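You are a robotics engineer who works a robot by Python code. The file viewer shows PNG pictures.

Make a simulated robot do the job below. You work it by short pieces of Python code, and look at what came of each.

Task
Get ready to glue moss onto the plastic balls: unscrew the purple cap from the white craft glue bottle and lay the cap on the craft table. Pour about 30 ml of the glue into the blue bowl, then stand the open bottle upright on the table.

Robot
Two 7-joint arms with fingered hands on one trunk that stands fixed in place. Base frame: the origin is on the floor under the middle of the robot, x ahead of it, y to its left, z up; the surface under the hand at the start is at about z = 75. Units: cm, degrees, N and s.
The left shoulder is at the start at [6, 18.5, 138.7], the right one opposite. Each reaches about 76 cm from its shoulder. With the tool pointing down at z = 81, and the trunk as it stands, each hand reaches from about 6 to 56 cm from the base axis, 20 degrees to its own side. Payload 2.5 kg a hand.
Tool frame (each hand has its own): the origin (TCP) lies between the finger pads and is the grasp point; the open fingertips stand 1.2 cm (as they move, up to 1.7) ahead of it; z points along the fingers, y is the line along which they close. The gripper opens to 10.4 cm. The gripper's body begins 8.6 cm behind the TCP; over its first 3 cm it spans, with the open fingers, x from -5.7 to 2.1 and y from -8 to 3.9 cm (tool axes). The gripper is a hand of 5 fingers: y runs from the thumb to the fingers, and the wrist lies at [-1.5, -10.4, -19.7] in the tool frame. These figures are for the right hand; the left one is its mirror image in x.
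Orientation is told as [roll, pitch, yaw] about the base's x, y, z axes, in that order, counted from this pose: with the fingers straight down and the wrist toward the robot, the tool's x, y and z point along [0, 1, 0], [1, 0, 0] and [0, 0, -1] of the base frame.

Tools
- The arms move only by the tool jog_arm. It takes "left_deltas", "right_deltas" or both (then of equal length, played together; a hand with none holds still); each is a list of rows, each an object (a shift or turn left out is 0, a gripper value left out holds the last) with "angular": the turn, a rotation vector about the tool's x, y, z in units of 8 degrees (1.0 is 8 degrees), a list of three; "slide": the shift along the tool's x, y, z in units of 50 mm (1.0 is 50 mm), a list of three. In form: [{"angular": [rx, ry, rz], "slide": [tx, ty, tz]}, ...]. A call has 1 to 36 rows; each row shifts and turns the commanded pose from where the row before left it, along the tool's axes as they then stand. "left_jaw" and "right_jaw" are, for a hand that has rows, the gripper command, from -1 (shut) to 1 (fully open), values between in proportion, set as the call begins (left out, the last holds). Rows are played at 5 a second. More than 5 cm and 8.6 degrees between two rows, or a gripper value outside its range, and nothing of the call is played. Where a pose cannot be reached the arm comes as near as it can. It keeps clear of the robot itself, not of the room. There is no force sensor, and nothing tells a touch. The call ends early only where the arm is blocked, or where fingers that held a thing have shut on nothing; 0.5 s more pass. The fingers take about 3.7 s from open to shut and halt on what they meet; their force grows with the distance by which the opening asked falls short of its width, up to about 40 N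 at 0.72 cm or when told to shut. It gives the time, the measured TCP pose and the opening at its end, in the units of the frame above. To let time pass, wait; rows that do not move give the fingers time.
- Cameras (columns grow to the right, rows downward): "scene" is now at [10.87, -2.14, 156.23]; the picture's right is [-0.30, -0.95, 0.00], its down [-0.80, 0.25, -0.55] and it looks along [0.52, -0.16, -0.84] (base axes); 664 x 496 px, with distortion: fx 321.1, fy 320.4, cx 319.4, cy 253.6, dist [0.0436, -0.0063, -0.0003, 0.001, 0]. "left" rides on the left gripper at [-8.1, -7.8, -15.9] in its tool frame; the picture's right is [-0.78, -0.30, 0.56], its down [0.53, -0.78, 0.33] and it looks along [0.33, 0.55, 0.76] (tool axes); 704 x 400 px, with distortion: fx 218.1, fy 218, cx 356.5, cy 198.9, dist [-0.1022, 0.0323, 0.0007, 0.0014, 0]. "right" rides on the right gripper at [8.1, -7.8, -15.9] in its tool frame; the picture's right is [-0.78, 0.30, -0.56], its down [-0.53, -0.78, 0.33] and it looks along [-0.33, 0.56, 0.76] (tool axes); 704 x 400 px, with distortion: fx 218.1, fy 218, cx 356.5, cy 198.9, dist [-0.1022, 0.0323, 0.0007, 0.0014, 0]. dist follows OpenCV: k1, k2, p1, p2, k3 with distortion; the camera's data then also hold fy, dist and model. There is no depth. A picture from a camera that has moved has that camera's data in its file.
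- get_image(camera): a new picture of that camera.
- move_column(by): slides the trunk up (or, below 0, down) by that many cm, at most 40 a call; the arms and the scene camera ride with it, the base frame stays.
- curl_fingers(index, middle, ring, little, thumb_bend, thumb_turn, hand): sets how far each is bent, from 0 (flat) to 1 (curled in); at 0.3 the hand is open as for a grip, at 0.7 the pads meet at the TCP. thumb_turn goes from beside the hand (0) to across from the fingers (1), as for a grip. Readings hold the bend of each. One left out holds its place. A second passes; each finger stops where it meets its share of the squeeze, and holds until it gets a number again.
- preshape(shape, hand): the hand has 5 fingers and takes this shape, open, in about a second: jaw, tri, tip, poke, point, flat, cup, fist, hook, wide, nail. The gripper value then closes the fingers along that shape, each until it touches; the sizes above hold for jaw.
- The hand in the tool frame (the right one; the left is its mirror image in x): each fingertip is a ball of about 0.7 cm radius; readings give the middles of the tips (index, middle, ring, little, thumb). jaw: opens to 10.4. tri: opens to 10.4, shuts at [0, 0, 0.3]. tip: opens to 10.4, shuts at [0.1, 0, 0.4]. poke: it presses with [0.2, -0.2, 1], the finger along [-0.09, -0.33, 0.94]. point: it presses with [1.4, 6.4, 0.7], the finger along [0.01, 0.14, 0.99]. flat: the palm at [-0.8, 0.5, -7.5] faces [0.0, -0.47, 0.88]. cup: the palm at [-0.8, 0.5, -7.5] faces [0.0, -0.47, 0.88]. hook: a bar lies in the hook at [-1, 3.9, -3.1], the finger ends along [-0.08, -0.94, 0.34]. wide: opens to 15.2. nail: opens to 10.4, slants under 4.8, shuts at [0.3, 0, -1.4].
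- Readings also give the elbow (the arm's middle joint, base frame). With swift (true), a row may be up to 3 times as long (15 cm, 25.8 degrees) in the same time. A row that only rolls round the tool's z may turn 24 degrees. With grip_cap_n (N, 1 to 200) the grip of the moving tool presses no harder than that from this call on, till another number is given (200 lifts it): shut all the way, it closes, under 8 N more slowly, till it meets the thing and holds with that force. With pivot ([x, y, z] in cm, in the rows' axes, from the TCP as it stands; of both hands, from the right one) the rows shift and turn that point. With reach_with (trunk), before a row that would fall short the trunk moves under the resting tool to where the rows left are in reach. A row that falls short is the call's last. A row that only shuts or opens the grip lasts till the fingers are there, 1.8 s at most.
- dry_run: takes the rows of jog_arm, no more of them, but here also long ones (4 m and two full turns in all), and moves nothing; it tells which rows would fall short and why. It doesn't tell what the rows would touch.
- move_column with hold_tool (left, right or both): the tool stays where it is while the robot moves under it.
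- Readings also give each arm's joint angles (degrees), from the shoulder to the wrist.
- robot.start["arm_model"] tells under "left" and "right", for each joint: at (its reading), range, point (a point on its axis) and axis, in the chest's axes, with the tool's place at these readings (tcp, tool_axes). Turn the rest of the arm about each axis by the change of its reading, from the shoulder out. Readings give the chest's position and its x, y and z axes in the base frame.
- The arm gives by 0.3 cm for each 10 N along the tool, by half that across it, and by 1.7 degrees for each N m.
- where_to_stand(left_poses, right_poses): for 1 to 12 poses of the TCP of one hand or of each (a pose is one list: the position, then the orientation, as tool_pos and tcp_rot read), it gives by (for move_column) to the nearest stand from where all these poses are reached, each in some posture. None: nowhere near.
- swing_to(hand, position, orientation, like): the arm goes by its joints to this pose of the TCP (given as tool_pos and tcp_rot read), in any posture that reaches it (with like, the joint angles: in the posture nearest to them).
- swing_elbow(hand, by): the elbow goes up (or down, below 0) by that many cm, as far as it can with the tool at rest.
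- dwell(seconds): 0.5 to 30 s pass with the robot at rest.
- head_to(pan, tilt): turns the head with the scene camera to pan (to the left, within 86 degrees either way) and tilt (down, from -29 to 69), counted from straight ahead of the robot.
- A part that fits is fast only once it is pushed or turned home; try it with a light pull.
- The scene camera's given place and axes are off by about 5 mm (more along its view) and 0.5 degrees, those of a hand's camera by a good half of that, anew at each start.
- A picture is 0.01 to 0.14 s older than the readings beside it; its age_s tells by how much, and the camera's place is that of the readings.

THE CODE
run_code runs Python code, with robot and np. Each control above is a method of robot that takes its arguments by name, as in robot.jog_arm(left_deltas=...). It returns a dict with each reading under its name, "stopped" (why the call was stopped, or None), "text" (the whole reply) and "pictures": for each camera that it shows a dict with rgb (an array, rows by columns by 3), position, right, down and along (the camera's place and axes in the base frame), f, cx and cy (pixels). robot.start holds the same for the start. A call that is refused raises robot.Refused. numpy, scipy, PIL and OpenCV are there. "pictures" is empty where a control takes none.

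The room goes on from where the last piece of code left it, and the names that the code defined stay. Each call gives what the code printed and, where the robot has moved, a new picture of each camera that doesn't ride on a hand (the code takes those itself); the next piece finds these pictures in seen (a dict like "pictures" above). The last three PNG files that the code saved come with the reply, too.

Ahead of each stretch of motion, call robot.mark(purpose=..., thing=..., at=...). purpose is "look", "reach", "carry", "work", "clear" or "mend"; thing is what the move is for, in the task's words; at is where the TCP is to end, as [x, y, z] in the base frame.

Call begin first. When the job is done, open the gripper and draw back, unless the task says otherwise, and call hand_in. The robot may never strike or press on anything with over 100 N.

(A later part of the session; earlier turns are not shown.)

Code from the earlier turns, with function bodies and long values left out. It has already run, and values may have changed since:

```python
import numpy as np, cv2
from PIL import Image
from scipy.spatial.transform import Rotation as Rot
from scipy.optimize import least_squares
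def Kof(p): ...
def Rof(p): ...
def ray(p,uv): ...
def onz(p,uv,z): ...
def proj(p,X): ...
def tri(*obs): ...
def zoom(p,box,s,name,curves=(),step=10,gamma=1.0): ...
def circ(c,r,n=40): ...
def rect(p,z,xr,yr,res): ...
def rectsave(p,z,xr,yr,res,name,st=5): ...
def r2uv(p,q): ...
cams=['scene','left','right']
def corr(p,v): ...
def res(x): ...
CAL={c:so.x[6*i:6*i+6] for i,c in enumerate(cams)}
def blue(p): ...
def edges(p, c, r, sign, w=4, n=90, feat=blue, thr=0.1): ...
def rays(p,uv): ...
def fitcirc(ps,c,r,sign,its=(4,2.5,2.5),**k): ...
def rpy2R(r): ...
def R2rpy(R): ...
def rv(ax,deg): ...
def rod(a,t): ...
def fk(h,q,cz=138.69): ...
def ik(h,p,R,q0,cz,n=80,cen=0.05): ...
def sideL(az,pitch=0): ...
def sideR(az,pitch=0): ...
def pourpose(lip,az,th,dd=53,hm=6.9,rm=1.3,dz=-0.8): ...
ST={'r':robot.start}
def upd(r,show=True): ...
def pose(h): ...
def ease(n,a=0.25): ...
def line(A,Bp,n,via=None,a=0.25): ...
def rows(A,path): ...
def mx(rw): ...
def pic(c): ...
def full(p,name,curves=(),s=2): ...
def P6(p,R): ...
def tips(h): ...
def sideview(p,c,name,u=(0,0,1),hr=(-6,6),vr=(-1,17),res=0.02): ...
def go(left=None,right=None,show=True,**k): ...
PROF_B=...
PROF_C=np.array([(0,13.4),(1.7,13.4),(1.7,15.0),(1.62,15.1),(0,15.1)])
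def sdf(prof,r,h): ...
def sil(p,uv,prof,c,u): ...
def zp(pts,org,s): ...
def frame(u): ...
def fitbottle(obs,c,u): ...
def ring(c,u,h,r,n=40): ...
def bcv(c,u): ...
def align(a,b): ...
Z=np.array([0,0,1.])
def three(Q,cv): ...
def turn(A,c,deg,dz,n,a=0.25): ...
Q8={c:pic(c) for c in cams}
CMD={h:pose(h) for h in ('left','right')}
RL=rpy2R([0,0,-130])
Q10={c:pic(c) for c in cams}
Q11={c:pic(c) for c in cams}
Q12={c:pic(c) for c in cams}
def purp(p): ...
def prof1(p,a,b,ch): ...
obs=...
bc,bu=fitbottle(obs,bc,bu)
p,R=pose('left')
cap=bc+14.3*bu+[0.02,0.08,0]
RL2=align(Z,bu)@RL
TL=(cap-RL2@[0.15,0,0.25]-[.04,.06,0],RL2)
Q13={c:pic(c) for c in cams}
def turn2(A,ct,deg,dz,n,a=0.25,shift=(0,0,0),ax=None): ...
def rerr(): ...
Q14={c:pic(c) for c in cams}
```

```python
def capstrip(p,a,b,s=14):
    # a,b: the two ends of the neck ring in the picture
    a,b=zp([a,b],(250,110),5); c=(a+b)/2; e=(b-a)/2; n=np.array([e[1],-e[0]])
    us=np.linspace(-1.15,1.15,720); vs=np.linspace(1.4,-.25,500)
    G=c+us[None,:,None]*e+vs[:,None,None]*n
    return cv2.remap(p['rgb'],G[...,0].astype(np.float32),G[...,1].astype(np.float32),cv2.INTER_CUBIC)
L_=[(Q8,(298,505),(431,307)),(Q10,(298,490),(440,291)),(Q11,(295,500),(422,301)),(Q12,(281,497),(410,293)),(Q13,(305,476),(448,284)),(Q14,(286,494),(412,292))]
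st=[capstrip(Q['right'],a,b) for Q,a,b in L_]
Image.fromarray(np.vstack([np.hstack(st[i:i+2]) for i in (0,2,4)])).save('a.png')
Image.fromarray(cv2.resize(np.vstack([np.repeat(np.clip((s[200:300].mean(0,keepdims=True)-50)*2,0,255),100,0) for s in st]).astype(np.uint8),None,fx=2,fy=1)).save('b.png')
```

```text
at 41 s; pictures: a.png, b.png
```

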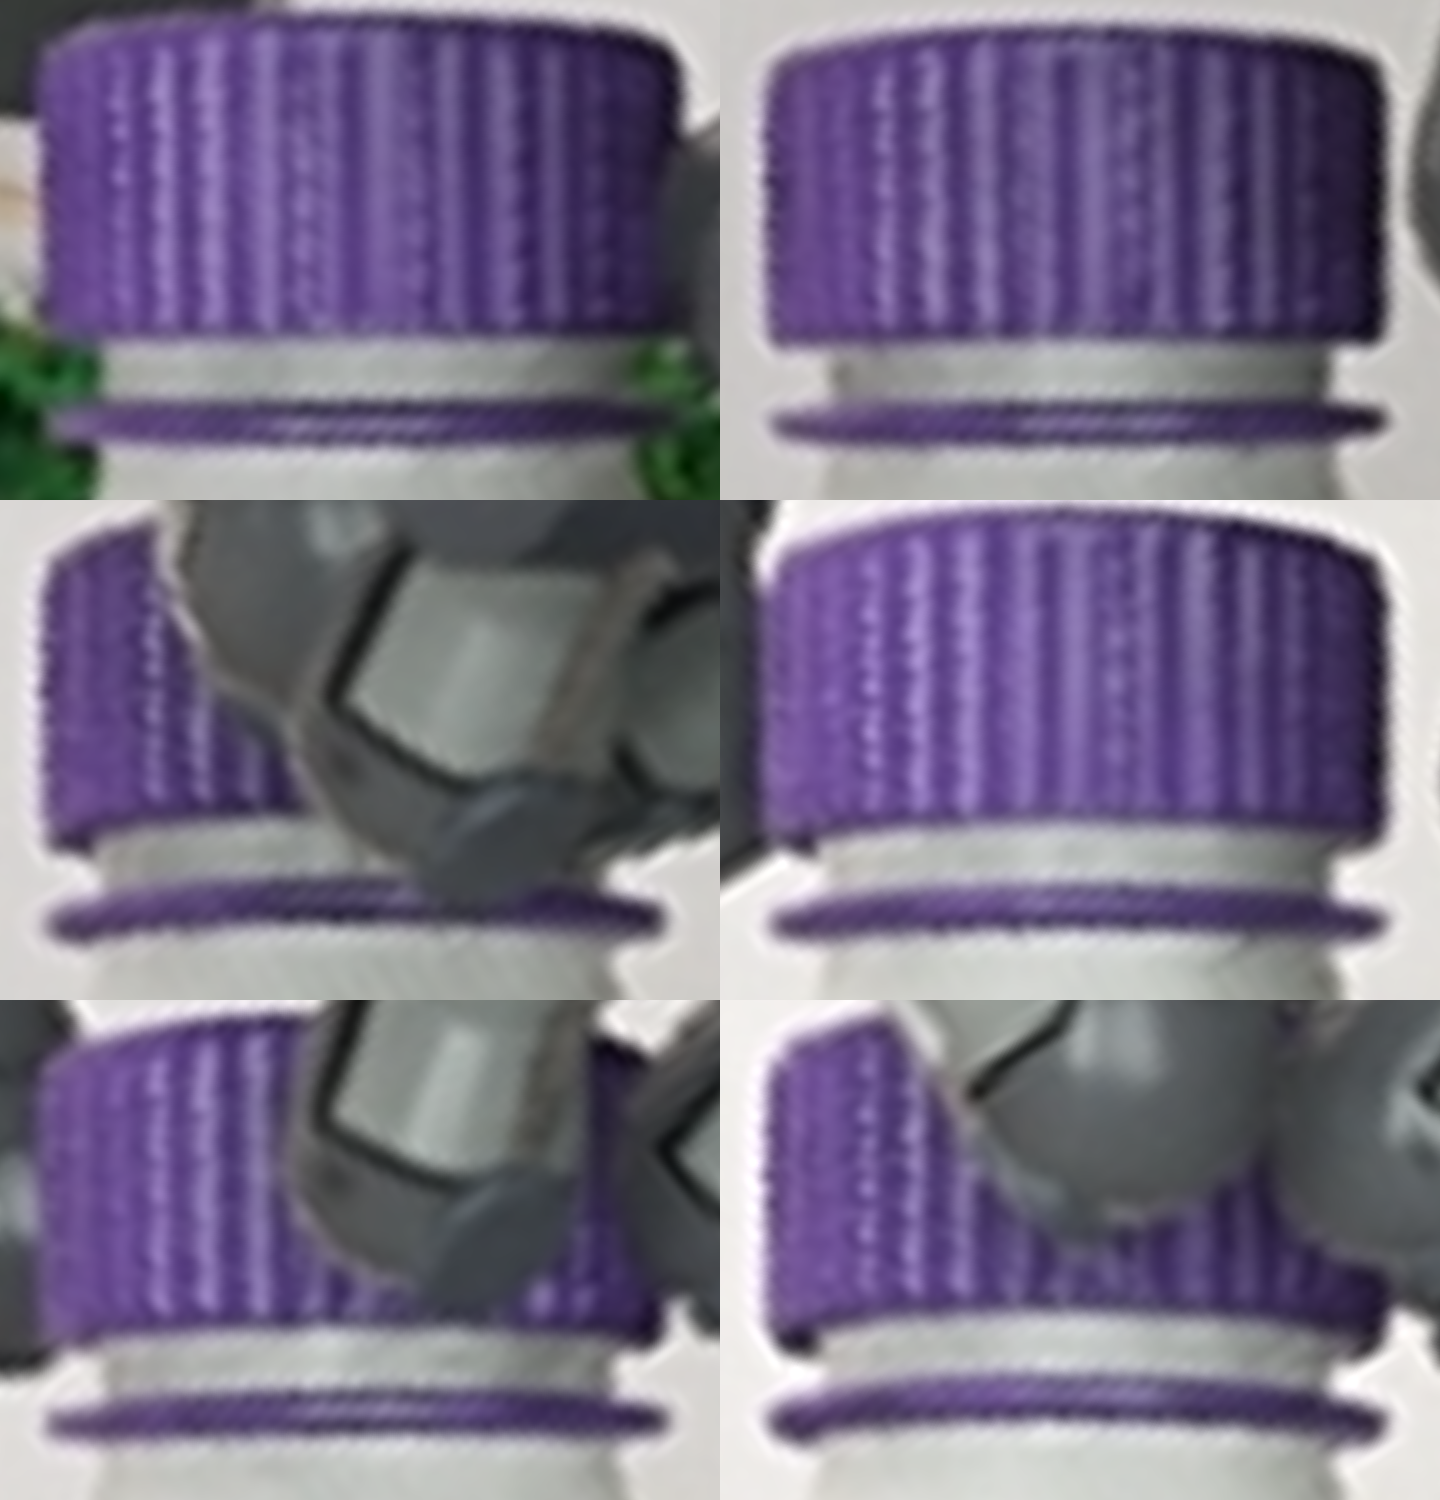

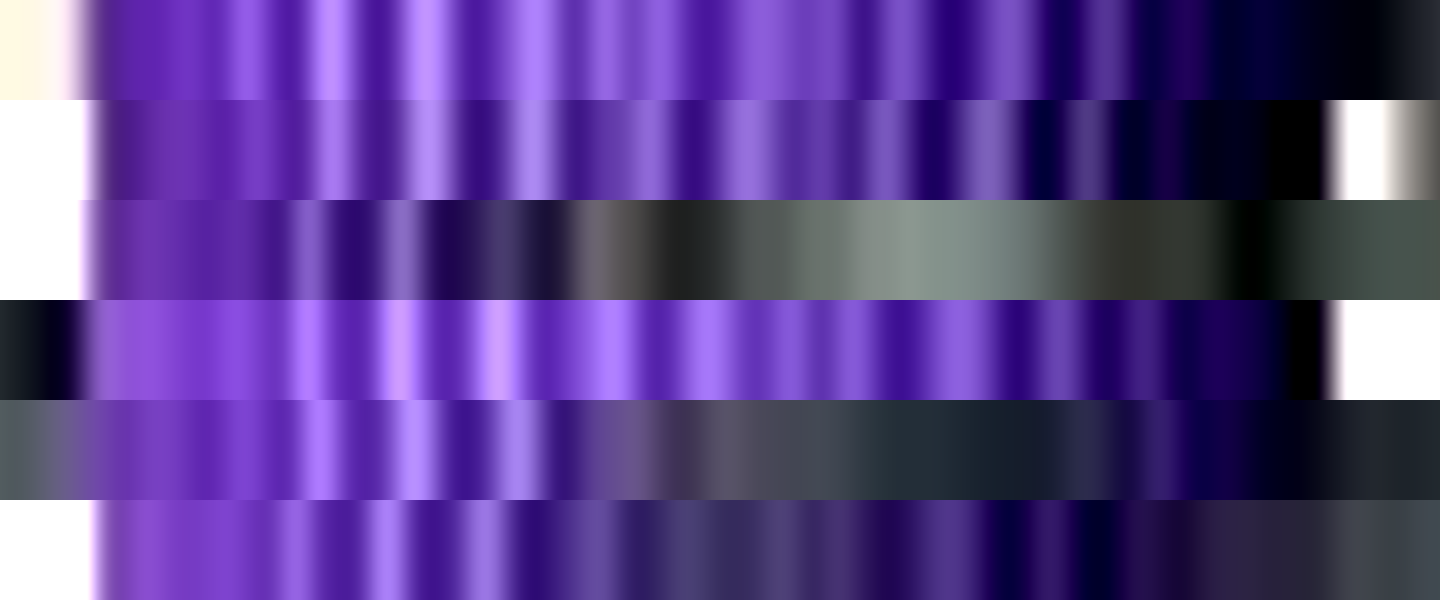

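```python
AX=np.array([0.06,0.0,1]);AX/=np.linalg.norm(AX)
RL2=align(Z,AX)@RL
TL=(cap-RL2@[-0.3,0,0.2]-[.04,.06,0],RL2)
robot.mark(purpose='mend',thing='purple cap',at=TL[0].tolist())
r=go([CMD['left']]*5+line(CMD['left'],TL,8),left_jaw=0.4)
r=upd(robot.preshape(shape='tri',hand='left'));print(r['left_fingertips']);rerr()
Q15={c:pic(c) for c in cams}
three(Q15,bcv(bc,bu))
```

```text
t 44.7 stopped None chest [0.1, -0.02, 118.62]
left [43.13, -8.01, 91.21] [-2.2, -2.1, -130.5] w 7.42 q [72.1, -3.0, -69.7, 43.0, 101.7, -90.8, -86.6] el [31.8, 15.33, 111.2]
right [45.66, -5.73, 84.8] [97.7, -4.0, -55.1] w 2.05 q [2.2, 17.5, -52.2, 77.4, 75.4, 58.6, 37.2] el [8.44, -25.24, 92.35]
left err [-0.11  0.18  0.05] [-0.2  -0.4  -0.53] tips [[-0.55, 4.31, 0.37], [1.07, 4.34, 0.4], [2.84, 4.37, 0.02], [4.17, 4.44, -1.32], [0.01, -4.43, 0.24]] [0.42, 0.42, 0.42, 0.43, 0.42, 0.99]
t 45.6 stopped None chest [0.1, -0.01, 118.62]
left [43.13, -8.0, 91.21] [-2.3, -2.1, -130.3] w 9.53 q [72.0, -2.9, -69.7, 43.1, 101.6, -90.8, -86.5] el [31.8, 15.33, 111.2]
right [45.66, -5.73, 84.8] [97.7, -4.0, -55.1] w 2.05 q [2.2, 17.5, -52.2, 77.5, 75.4, 58.6, 37.2] el [8.44, -25.24, 92.35]
[[-0.93, 5.82, 0.31], [0.87, 5.9, 0.39], [2.49, -0.69, -5.06], [3.71, -0.97, -5.58], [0.04, -5.94, 0.01]]
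right err [-0.01  0.12 -0.04] [0.48 0.1  0.2 ] [[0.44, 1.28, 0.14], [-1.02, 0.08, -0.23], [-2.71, 0.65, -0.1], [-4.4, 1.0, -1.43], [0.03, -1.62, -0.03]]
at 46 s; pictures: scene, a.png, b.png, c.png
```

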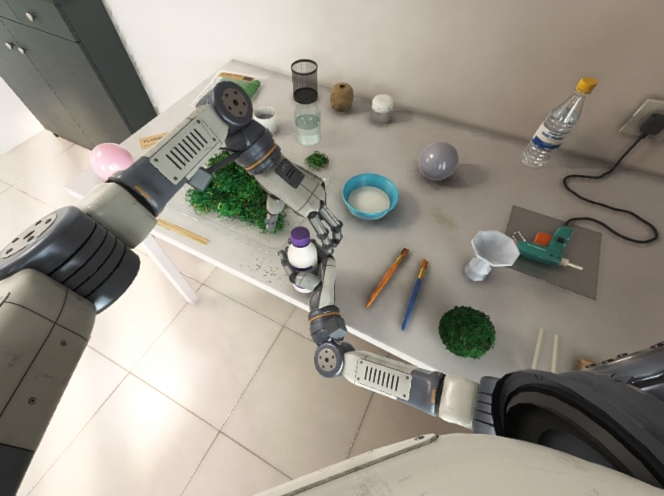

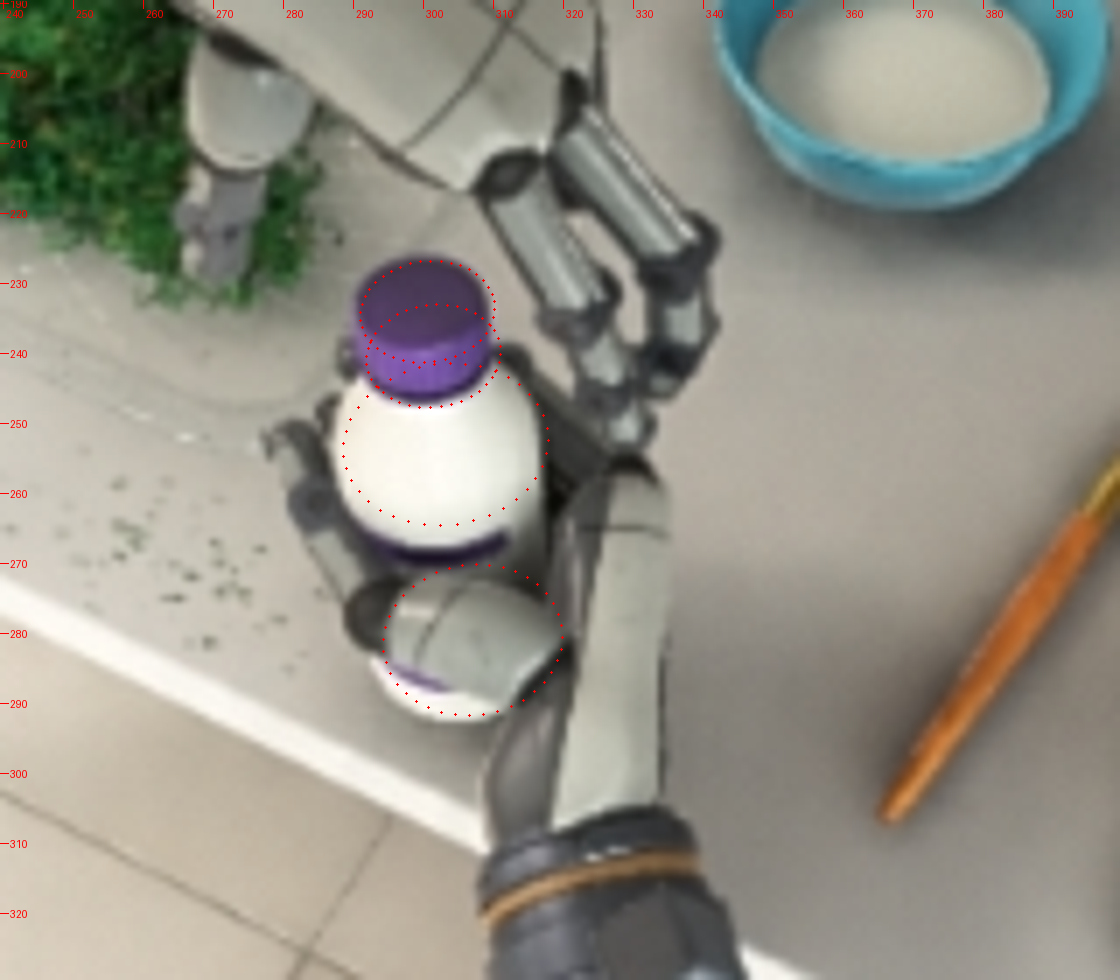

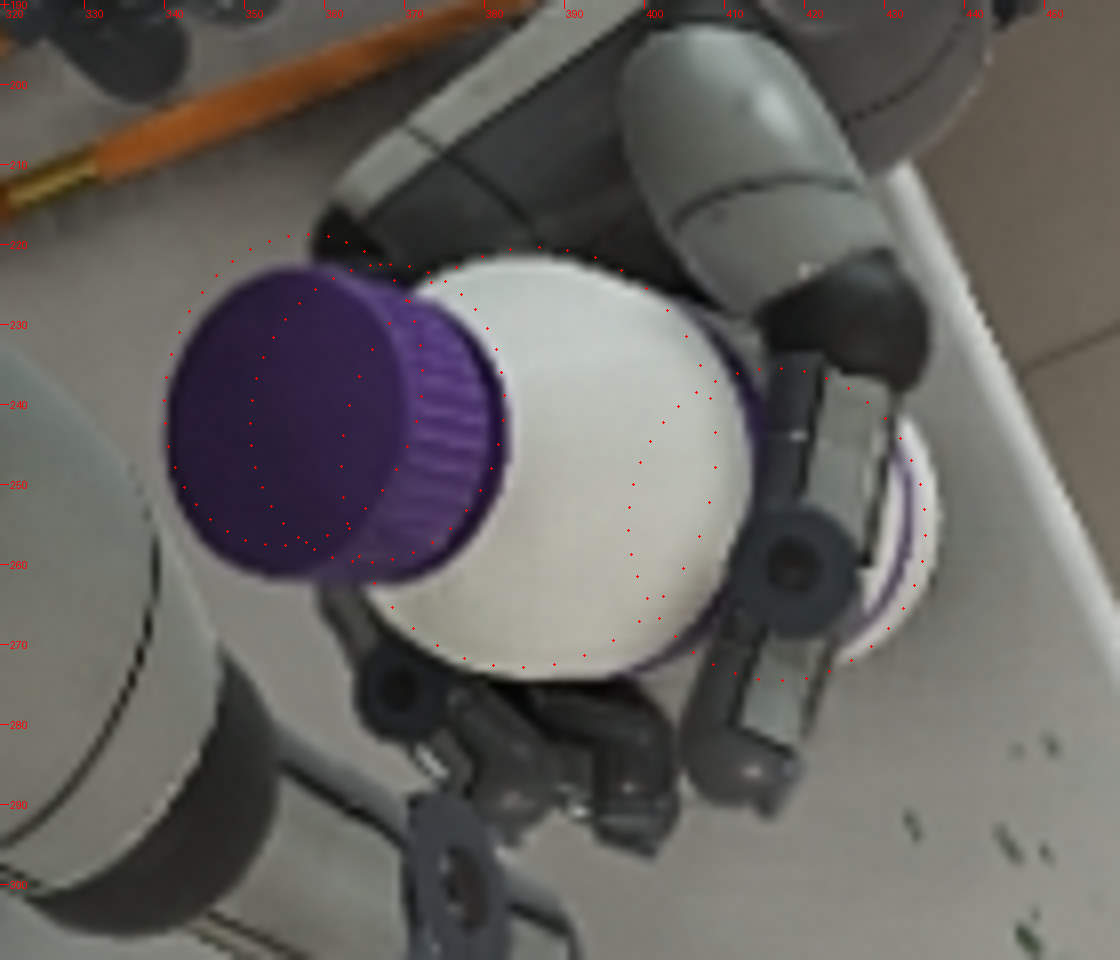

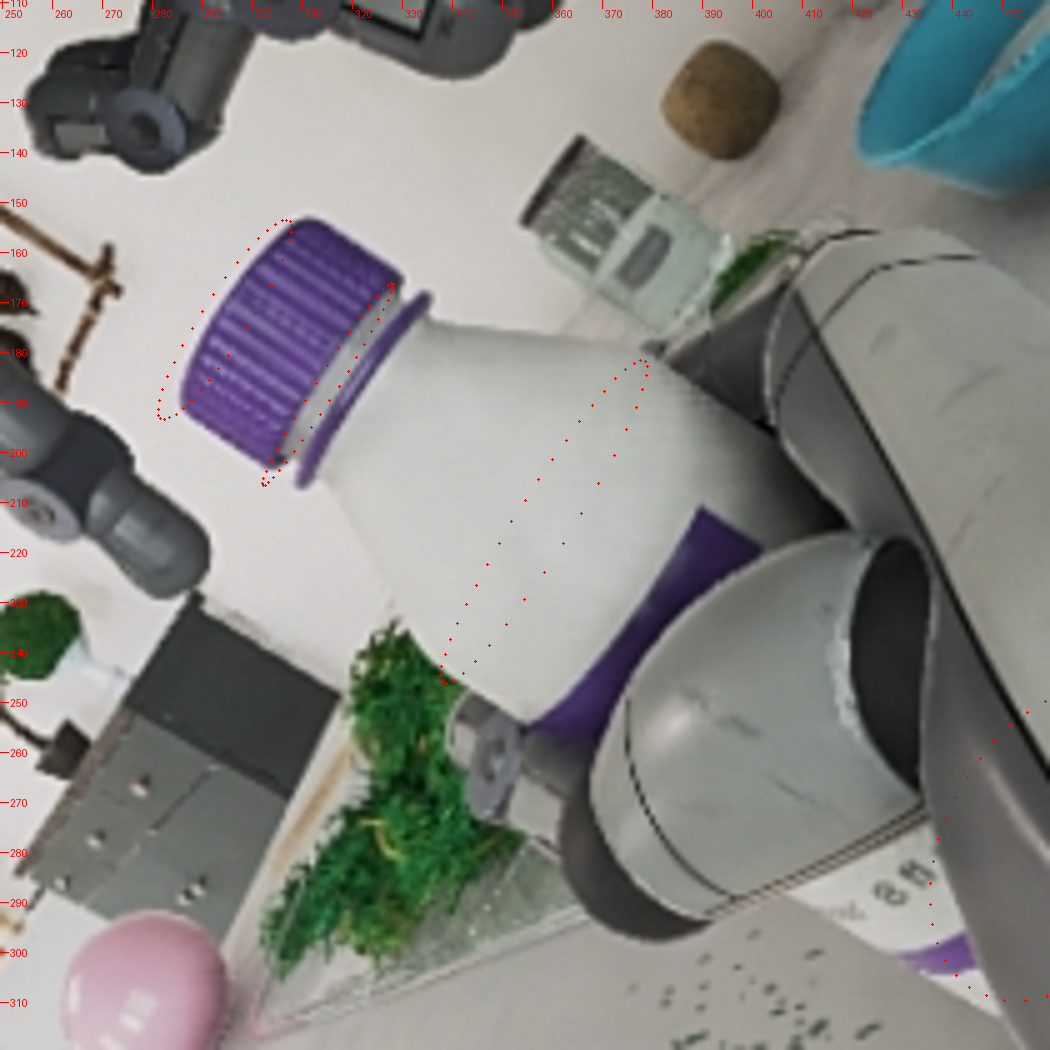

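```python
PROF_C=np.array([(0,13.5),(1.62,13.5),(1.62,15.0),(1.55,15.1),(0,15.1)])
def fitcap(obs,c,u):
    s=least_squares(lambda x:np.concatenate([sil(p,uv,PROF_C,c+x,u) for p,uv in obs]),np.zeros(3),loss='soft_l1',f_scale=.08,diff_step=None)
    print('rms',np.sqrt(np.mean(s.fun**2)).round(3));return c+s.x+14.3*u
def toolL(p):  # left tool pose from its camera data
    Mt=Rof({'right':[-0.7757,-0.2959,0.5574],'down':[0.5345,-0.7777,0.3309],'along':[0.3355,0.5546,0.7614]})
    M=Rot.from_rotvec(np.radians(CAL['left'][:3])).as_matrix().T@Rof(p); R=M.T@Mt
    return p['position']-M.T@CAL['left'][3:]-R@np.array([-8.1,-7.8,-15.9]),R
for nm,Q,rp,lp in [('Q15',Q15,[(180,402),(200,340),(250,265),(310,217),(355,243),(395,273),(222,438),(262,463)],[(165,430),(200,328),(298,262),(200,528),(275,577),(360,585),(375,280)]),
 ('Q13',Q13,[(190,387),(212,330),(322,206),(410,260),(232,425),(275,450)],[(165,325),(265,265),(345,285),(133,420)]),
 ('Q12',Q12,[(159,410),(180,345),(228,273),(288,219),(335,245),(372,270),(195,440),(240,468)],[(143,430),(180,330),(280,270),(180,535),(260,586),(350,593),(360,284)])]:
    c=fitcap([(Q['right'],zp(rp,(250,110),5)),(Q['left'],zp(lp,(320,190),8))],bc,bu);p,R=toolL(Q['left']);print(nm,c,p,R.T@(c-p))
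```

```text
rms 0.082
Q15 [43.29 -8.19 90.84] [43.21 -8.08 91.11] [0.15 0.01 0.26]
rms 0.04
Q13 [42.93 -8.35 90.79] [42.72 -7.72 91.17] [0.59 0.32 0.36]
rms 0.083
Q12 [43.   -7.98 91.02] [42.76 -7.93 90.95] [ 0.21 -0.12 -0.07]
at 46 s; pictures: none, as the robot has not moved
```

```python
p,R=CMD['left'];TL=(p+R@[0.17,-0.1,0.0],R)
pl=line(CMD['left'],TL,3)+[TL]*13+turn2(TL,(0,0,0),60,0,6,a=.2)
robot.mark(purpose='work',thing='purple cap',at=TL[0].tolist())
def rows(A,path):
    out=[];p,R=A
    for p2,R2 in path:
        out.append({'slide':np.round(R.T@(p2-p)/5,6).tolist(),'angular':np.round(np.degrees(Rot.from_matrix(R.T@R2).as_rotvec())/8,6).tolist()}); p,R=p2,R2
    return out
r=go(pl,left_jaw=-1);rerr()
Q16={c:pic(c) for c in cams}
three(Q16,[tips('left')])
```

```text
t 53.2 stopped None chest [0.11, -0.01, 118.6]
left [43.03, -8.27, 91.12] [-3.5, 0.7, -71.9] w 1.88 q [69.2, 19.0, -78.5, 88.6, 77.1, -57.9, -5.7] el [30.75, 25.39, 109.72]
right [45.86, -5.59, 84.75] [97.7, -3.5, -53.6] w 2.01 q [2.5, 18.4, -52.4, 78.3, 75.8, 57.0, 37.9] el [8.38, -25.61, 92.61]
left err [-0.4  -0.04 -0.03] [-0.54  0.1  -1.86] tips [[-1.11, 1.17, 0.21], [1.31, 1.88, 0.41], [2.59, -0.42, -6.61], [3.74, -0.57, -6.98], [1.57, -1.67, -0.08]] [0.68, 0.61, 1.0, 1.0, 0.58, 1.0]
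right err [ 0.19  0.26 -0.09] [0.89 0.4  1.7 ] [[0.38, 1.39, 0.14], [-1.02, 0.08, -0.23], [-2.71, 0.65, -0.1], [-4.24, 1.17, -1.35], [0.03, -1.62, -0.03]]
at 53 s; pictures: scene, a.png, b.png, c.png
```

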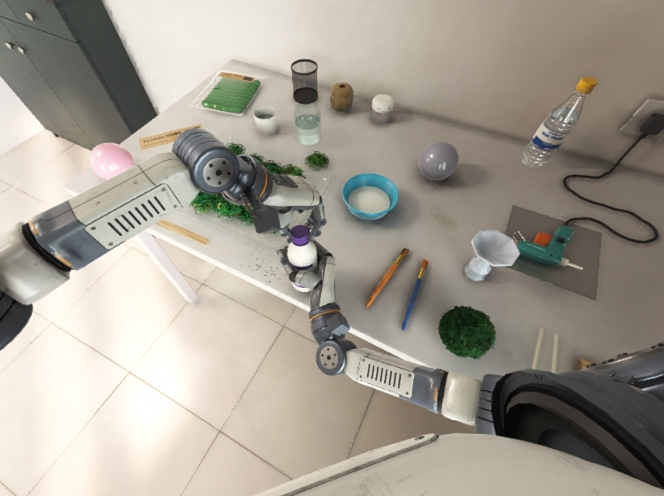

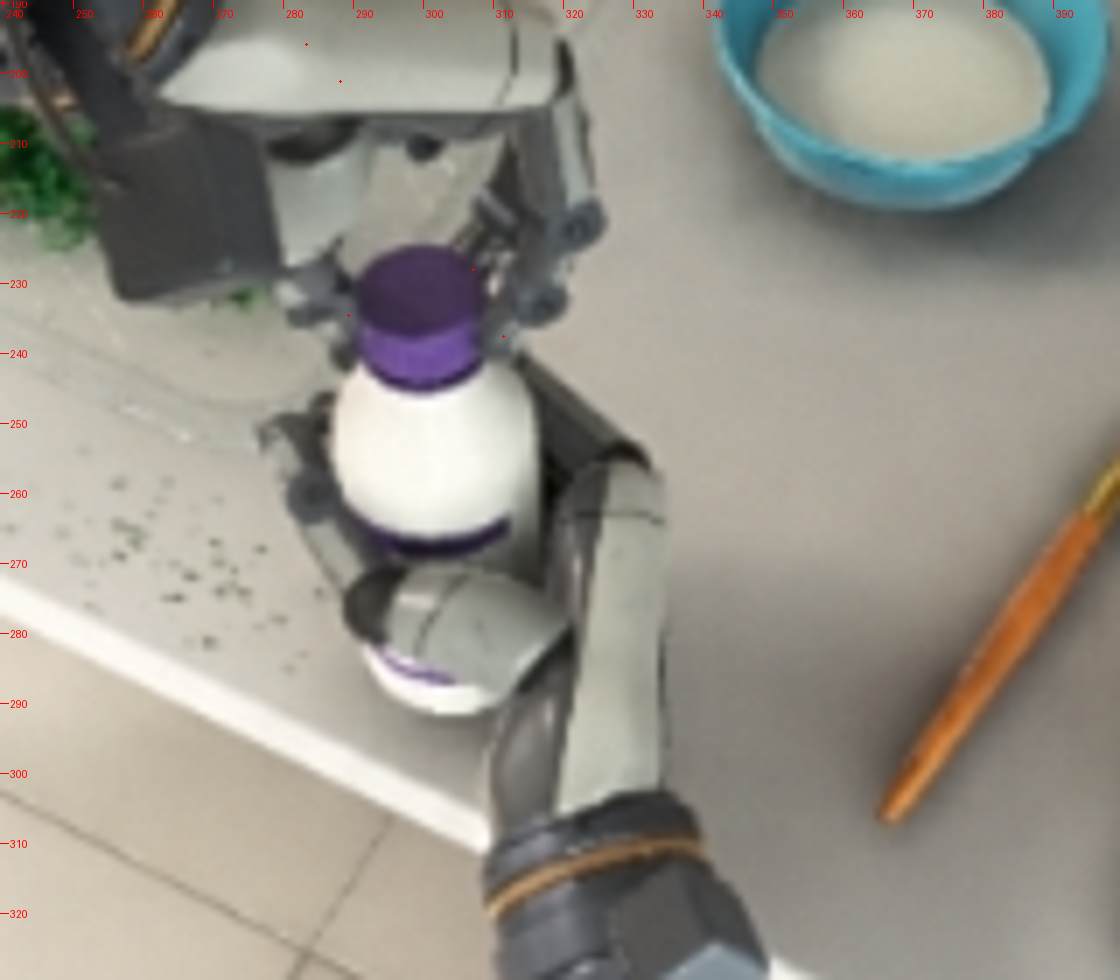

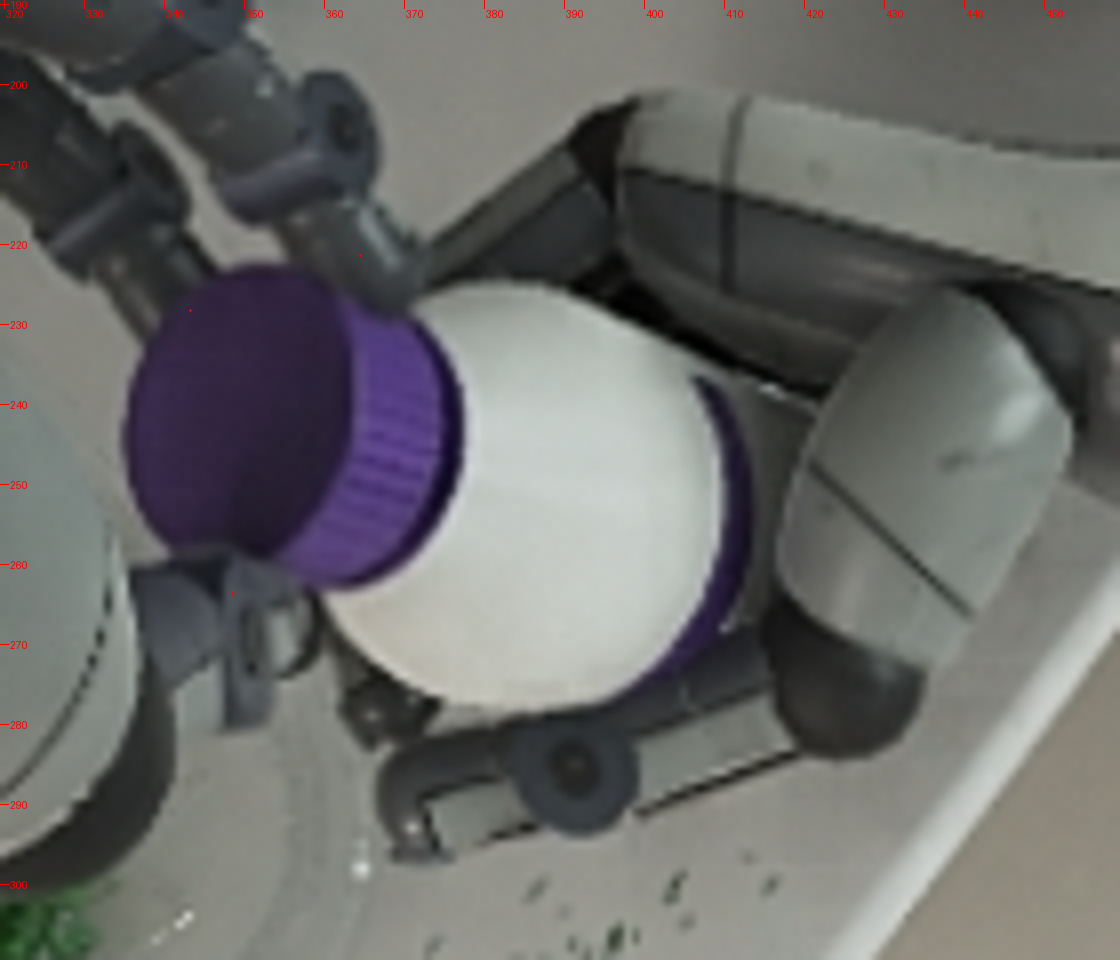

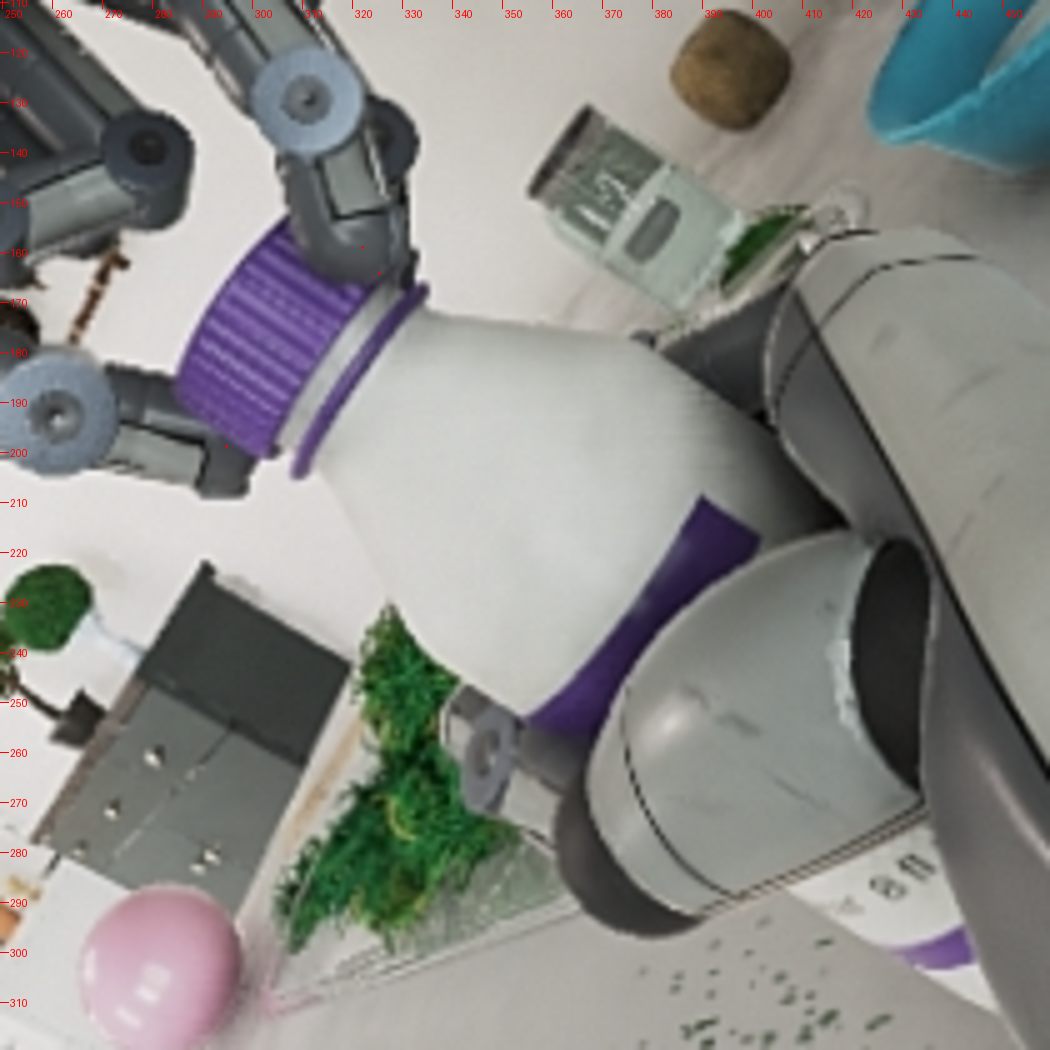

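```python
L_=[(Q12,(281,497),(410,293)),(Q14,(286,494),(412,292)),(Q15,(299,488),(432,292)),(Q16,(294,479),(429,283))]
st=[capstrip(Q['right'],a,b) for Q,a,b in L_]
Image.fromarray(np.vstack([np.hstack(st[i:i+2]) for i in (0,2)])).save('a.png')
Image.fromarray(cv2.resize(np.vstack([np.repeat(np.clip((s[200:300].mean(0,keepdims=True)-50)*2,0,255),100,0) for s in st]).astype(np.uint8),None,fx=2,fy=1)).save('b.png')
print(ST['r']['text'])
```

```text
t: 53.2
left_tool_pos: [43.03, -8.27, 91.12]
left_tcp_rot: [-3.5, 0.7, -71.9]
left_gripper_width: 1.88
left_shape: tri
left_bend: [0.68, 0.61, 1.0, 1.0, 0.58, 1.0]
left_fingertips: [[-1.11, 1.17, 0.21], [1.31, 1.88, 0.41], [2.59, -0.42, -6.61], [3.74, -0.57, -6.98], [1.57, -1.67, -0.08]]
left_joint angles: [69.2, 19.0, -78.5, 88.6, 77.1, -57.9, -5.7]
left_elbow: [30.75, 25.39, 109.72]
right_tool_pos: [45.86, -5.59, 84.75]
right_tcp_rot: [97.7, -3.5, -53.6]
right_gripper_width: 2.01
right_shape: jaw
right_bend: [0.67, 0.73, 0.71, 0.7, 0.58, 1.0]
right_fingertips: [[0.38, 1.39, 0.14], [-1.02, 0.08, -0.23], [-2.71, 0.65, -0.1], [-4.24, 1.17, -1.35], [0.03, -1.62, -0.03]]
right_joint angles: [2.5, 18.4, -52.4, 78.3, 75.8, 57.0, 37.9]
right_elbow: [8.38, -25.61, 92.61]
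left joints allow a turn about the tool's z of: [70.0, -140.0]
trunk travel left (down, up): [-58.2, 35.8]
chest position: [0.11, -0.01, 118.6]
chest axes: [[1.0, 0.0, -0.0002], [0.0, 1.0, 0.0], [0.0002, 0.0, 1.0]]
head pan, tilt: [-17.3, 57.0]
at 53 s; pictures: a.png, b.png
```

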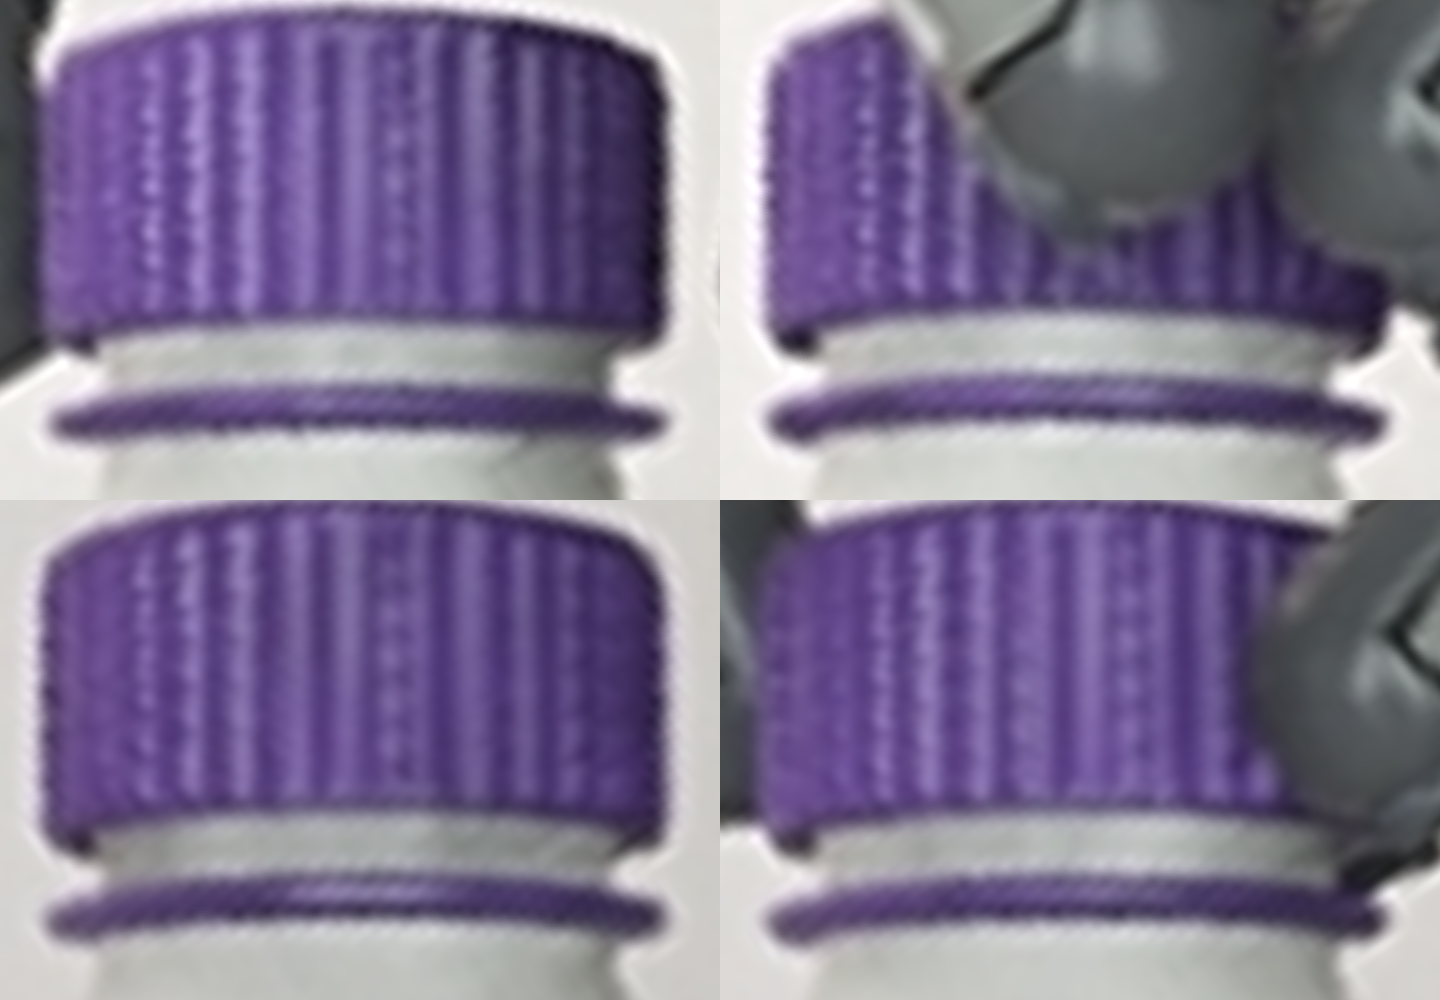

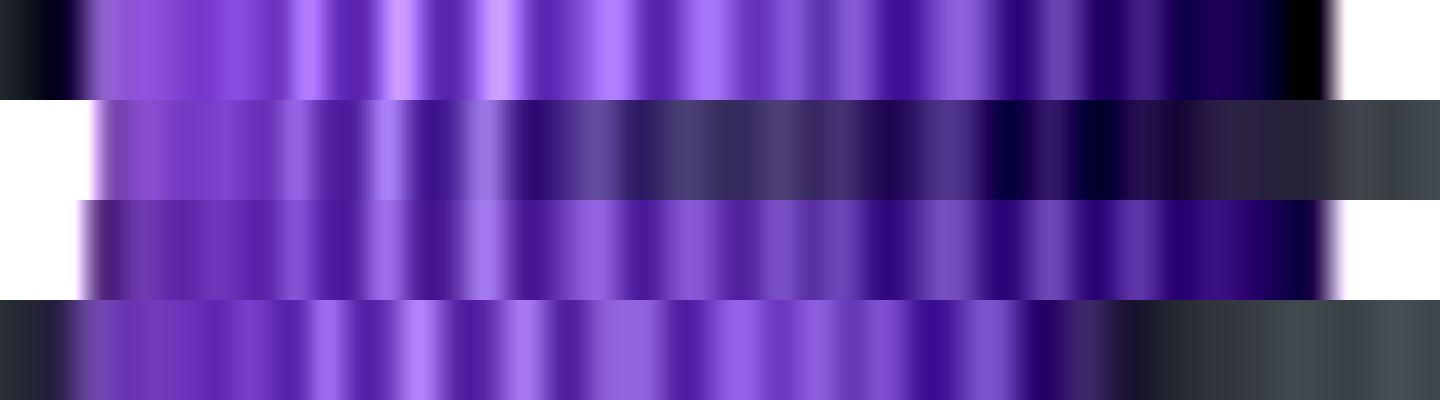

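```python
r=go(turn2(CMD['left'],(0,0,0),24,0,4,a=.2));rerr()
Q17={c:pic(c) for c in cams}
three(Q17,[tips('left')])
```

```text
t 54.5 stopped None chest [0.1, -0.02, 118.6]
left [43.62, -7.69, 91.03] [-2.0, 2.4, -46.4] w 1.86 q [68.7, 19.0, -80.2, 97.8, 53.6, -64.3, 33.7] el [30.68, 25.6, 109.57]
right [45.6, -6.29, 84.73] [98.0, -3.2, -55.3] w 2.0 q [2.0, 18.0, -52.0, 77.8, 75.9, 58.5, 38.0] el [8.06, -25.37, 92.4]
left err [ 0.19  0.54 -0.12] [ 0.34 -0.33 -0.37] tips [[-0.73, 2.2, 0.41], [1.03, 0.3, -0.23], [2.59, -0.42, -6.61], [3.74, -0.57, -6.98], [-2.33, -1.4, -0.07]] [0.58, 0.73, 1.0, 1.0, 0.61, 0.89]
right err [-0.07 -0.44 -0.11] [1.31 0.31 0.02] [[0.76, 1.31, 0.15], [-1.02, 0.08, -0.23], [-2.71, 0.65, -0.1], [-4.17, 1.06, -1.37], [0.08, -1.5, -0.01]]
at 54 s; pictures: scene, a.png, b.png, c.png
```

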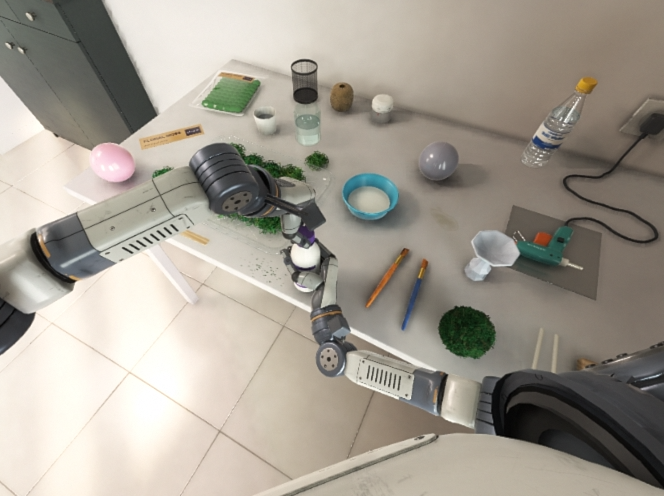

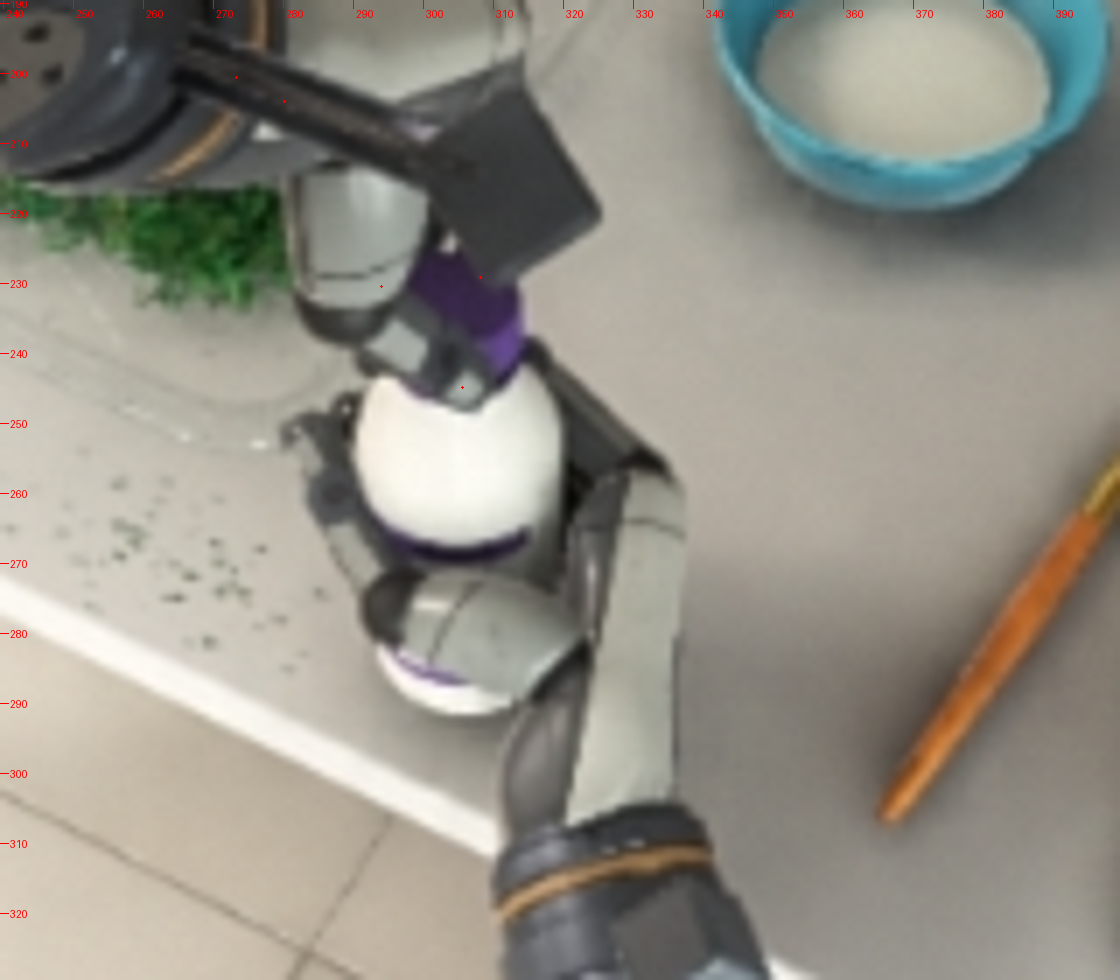

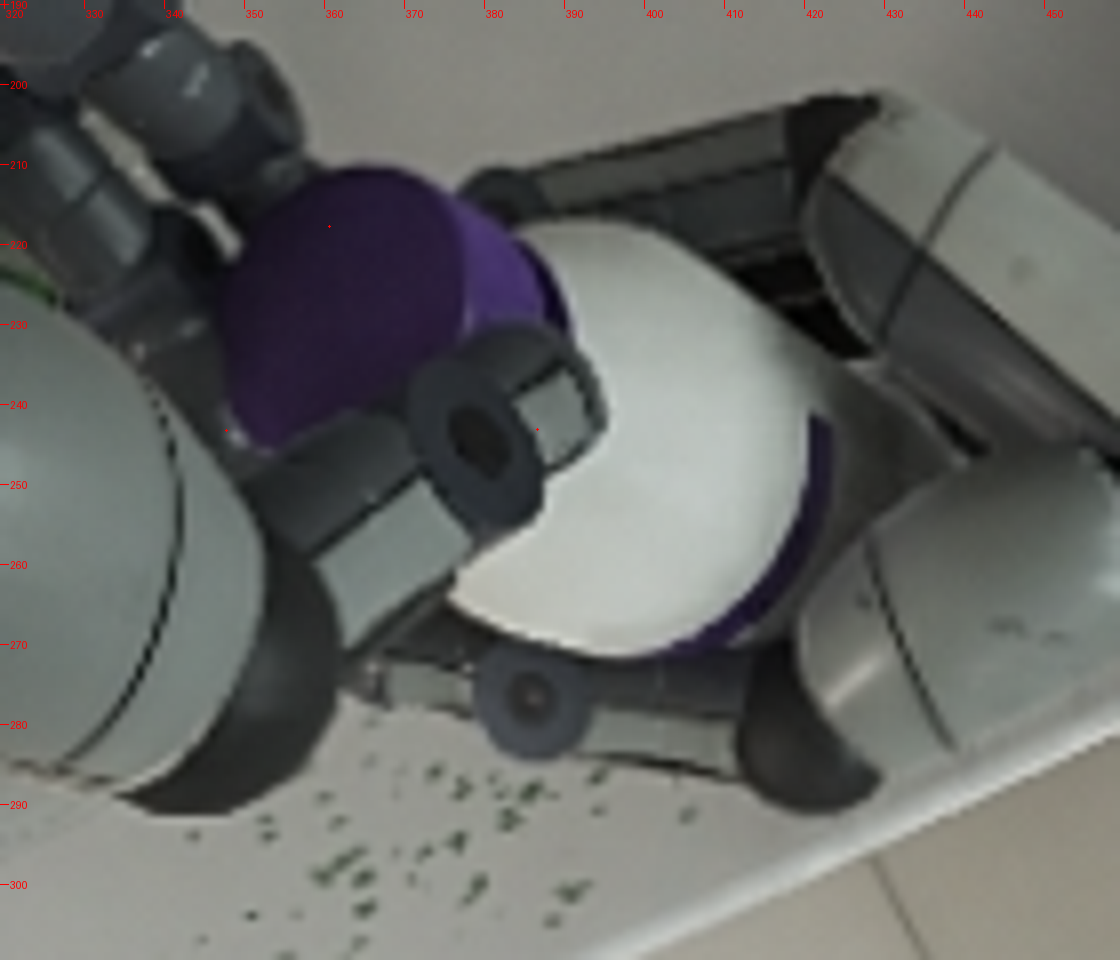

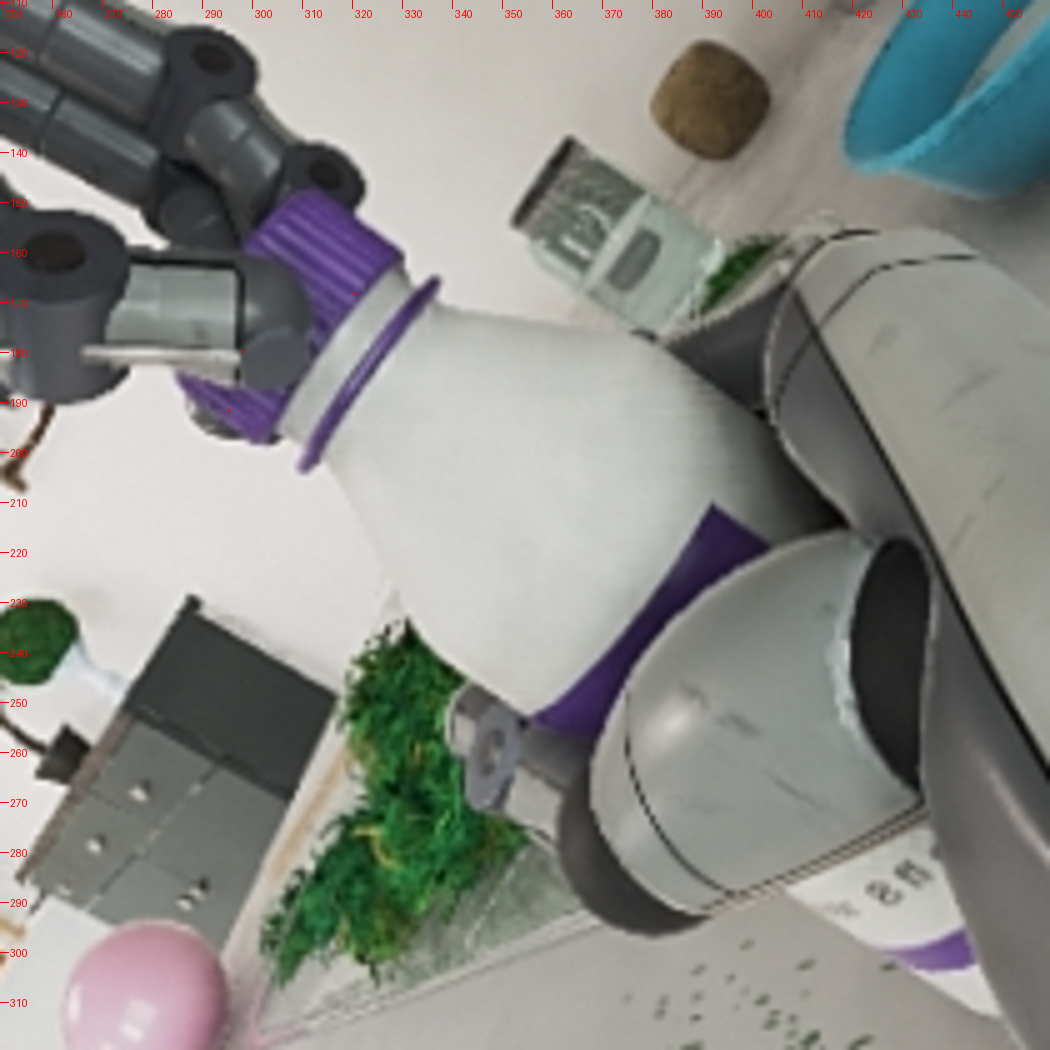

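```python
r=go(turn2(CMD['left'],(0,0,0),40,0.15,7,a=.35),left_jaw=-1,grip_cap_n=8);rerr()
Q18={c:pic(c) for c in cams}
three(Q18,[tips('left')])
```

```text
t 56.4 stopped None chest [0.11, -0.02, 118.54]
left [43.39, -8.18, 91.43] [-0.3, 3.1, -6.3] w 2.42 q [67.5, 7.7, -80.9, 98.0, 35.3, -91.6, 77.8] el [31.11, 20.22, 108.49]
right [45.71, -5.98, 84.6] [97.7, -3.7, -55.0] w 2.02 q [2.2, 17.7, -52.1, 77.6, 75.7, 58.3, 37.4] el [8.3, -25.28, 92.51]
left err [-0.05  0.05  0.13] [ 0.03 -0.32 -0.29] tips [[-0.91, 1.75, 0.47], [0.82, 1.49, 0.27], [2.51, -0.4, -6.53], [3.68, -0.5, -7.16], [0.27, -2.57, 0.31]] [0.62, 0.64, 1.0, 1.0, 0.58, 1.0]
right err [ 0.04 -0.13 -0.24] [0.73 0.27 0.3 ] [[0.76, 1.31, 0.15], [-1.02, 0.08, -0.23], [-2.71, 0.65, -0.1], [-4.12, 1.12, -1.21], [0.13, -1.57, 0.03]]
at 56 s; pictures: scene, a.png, b.png, c.png
```

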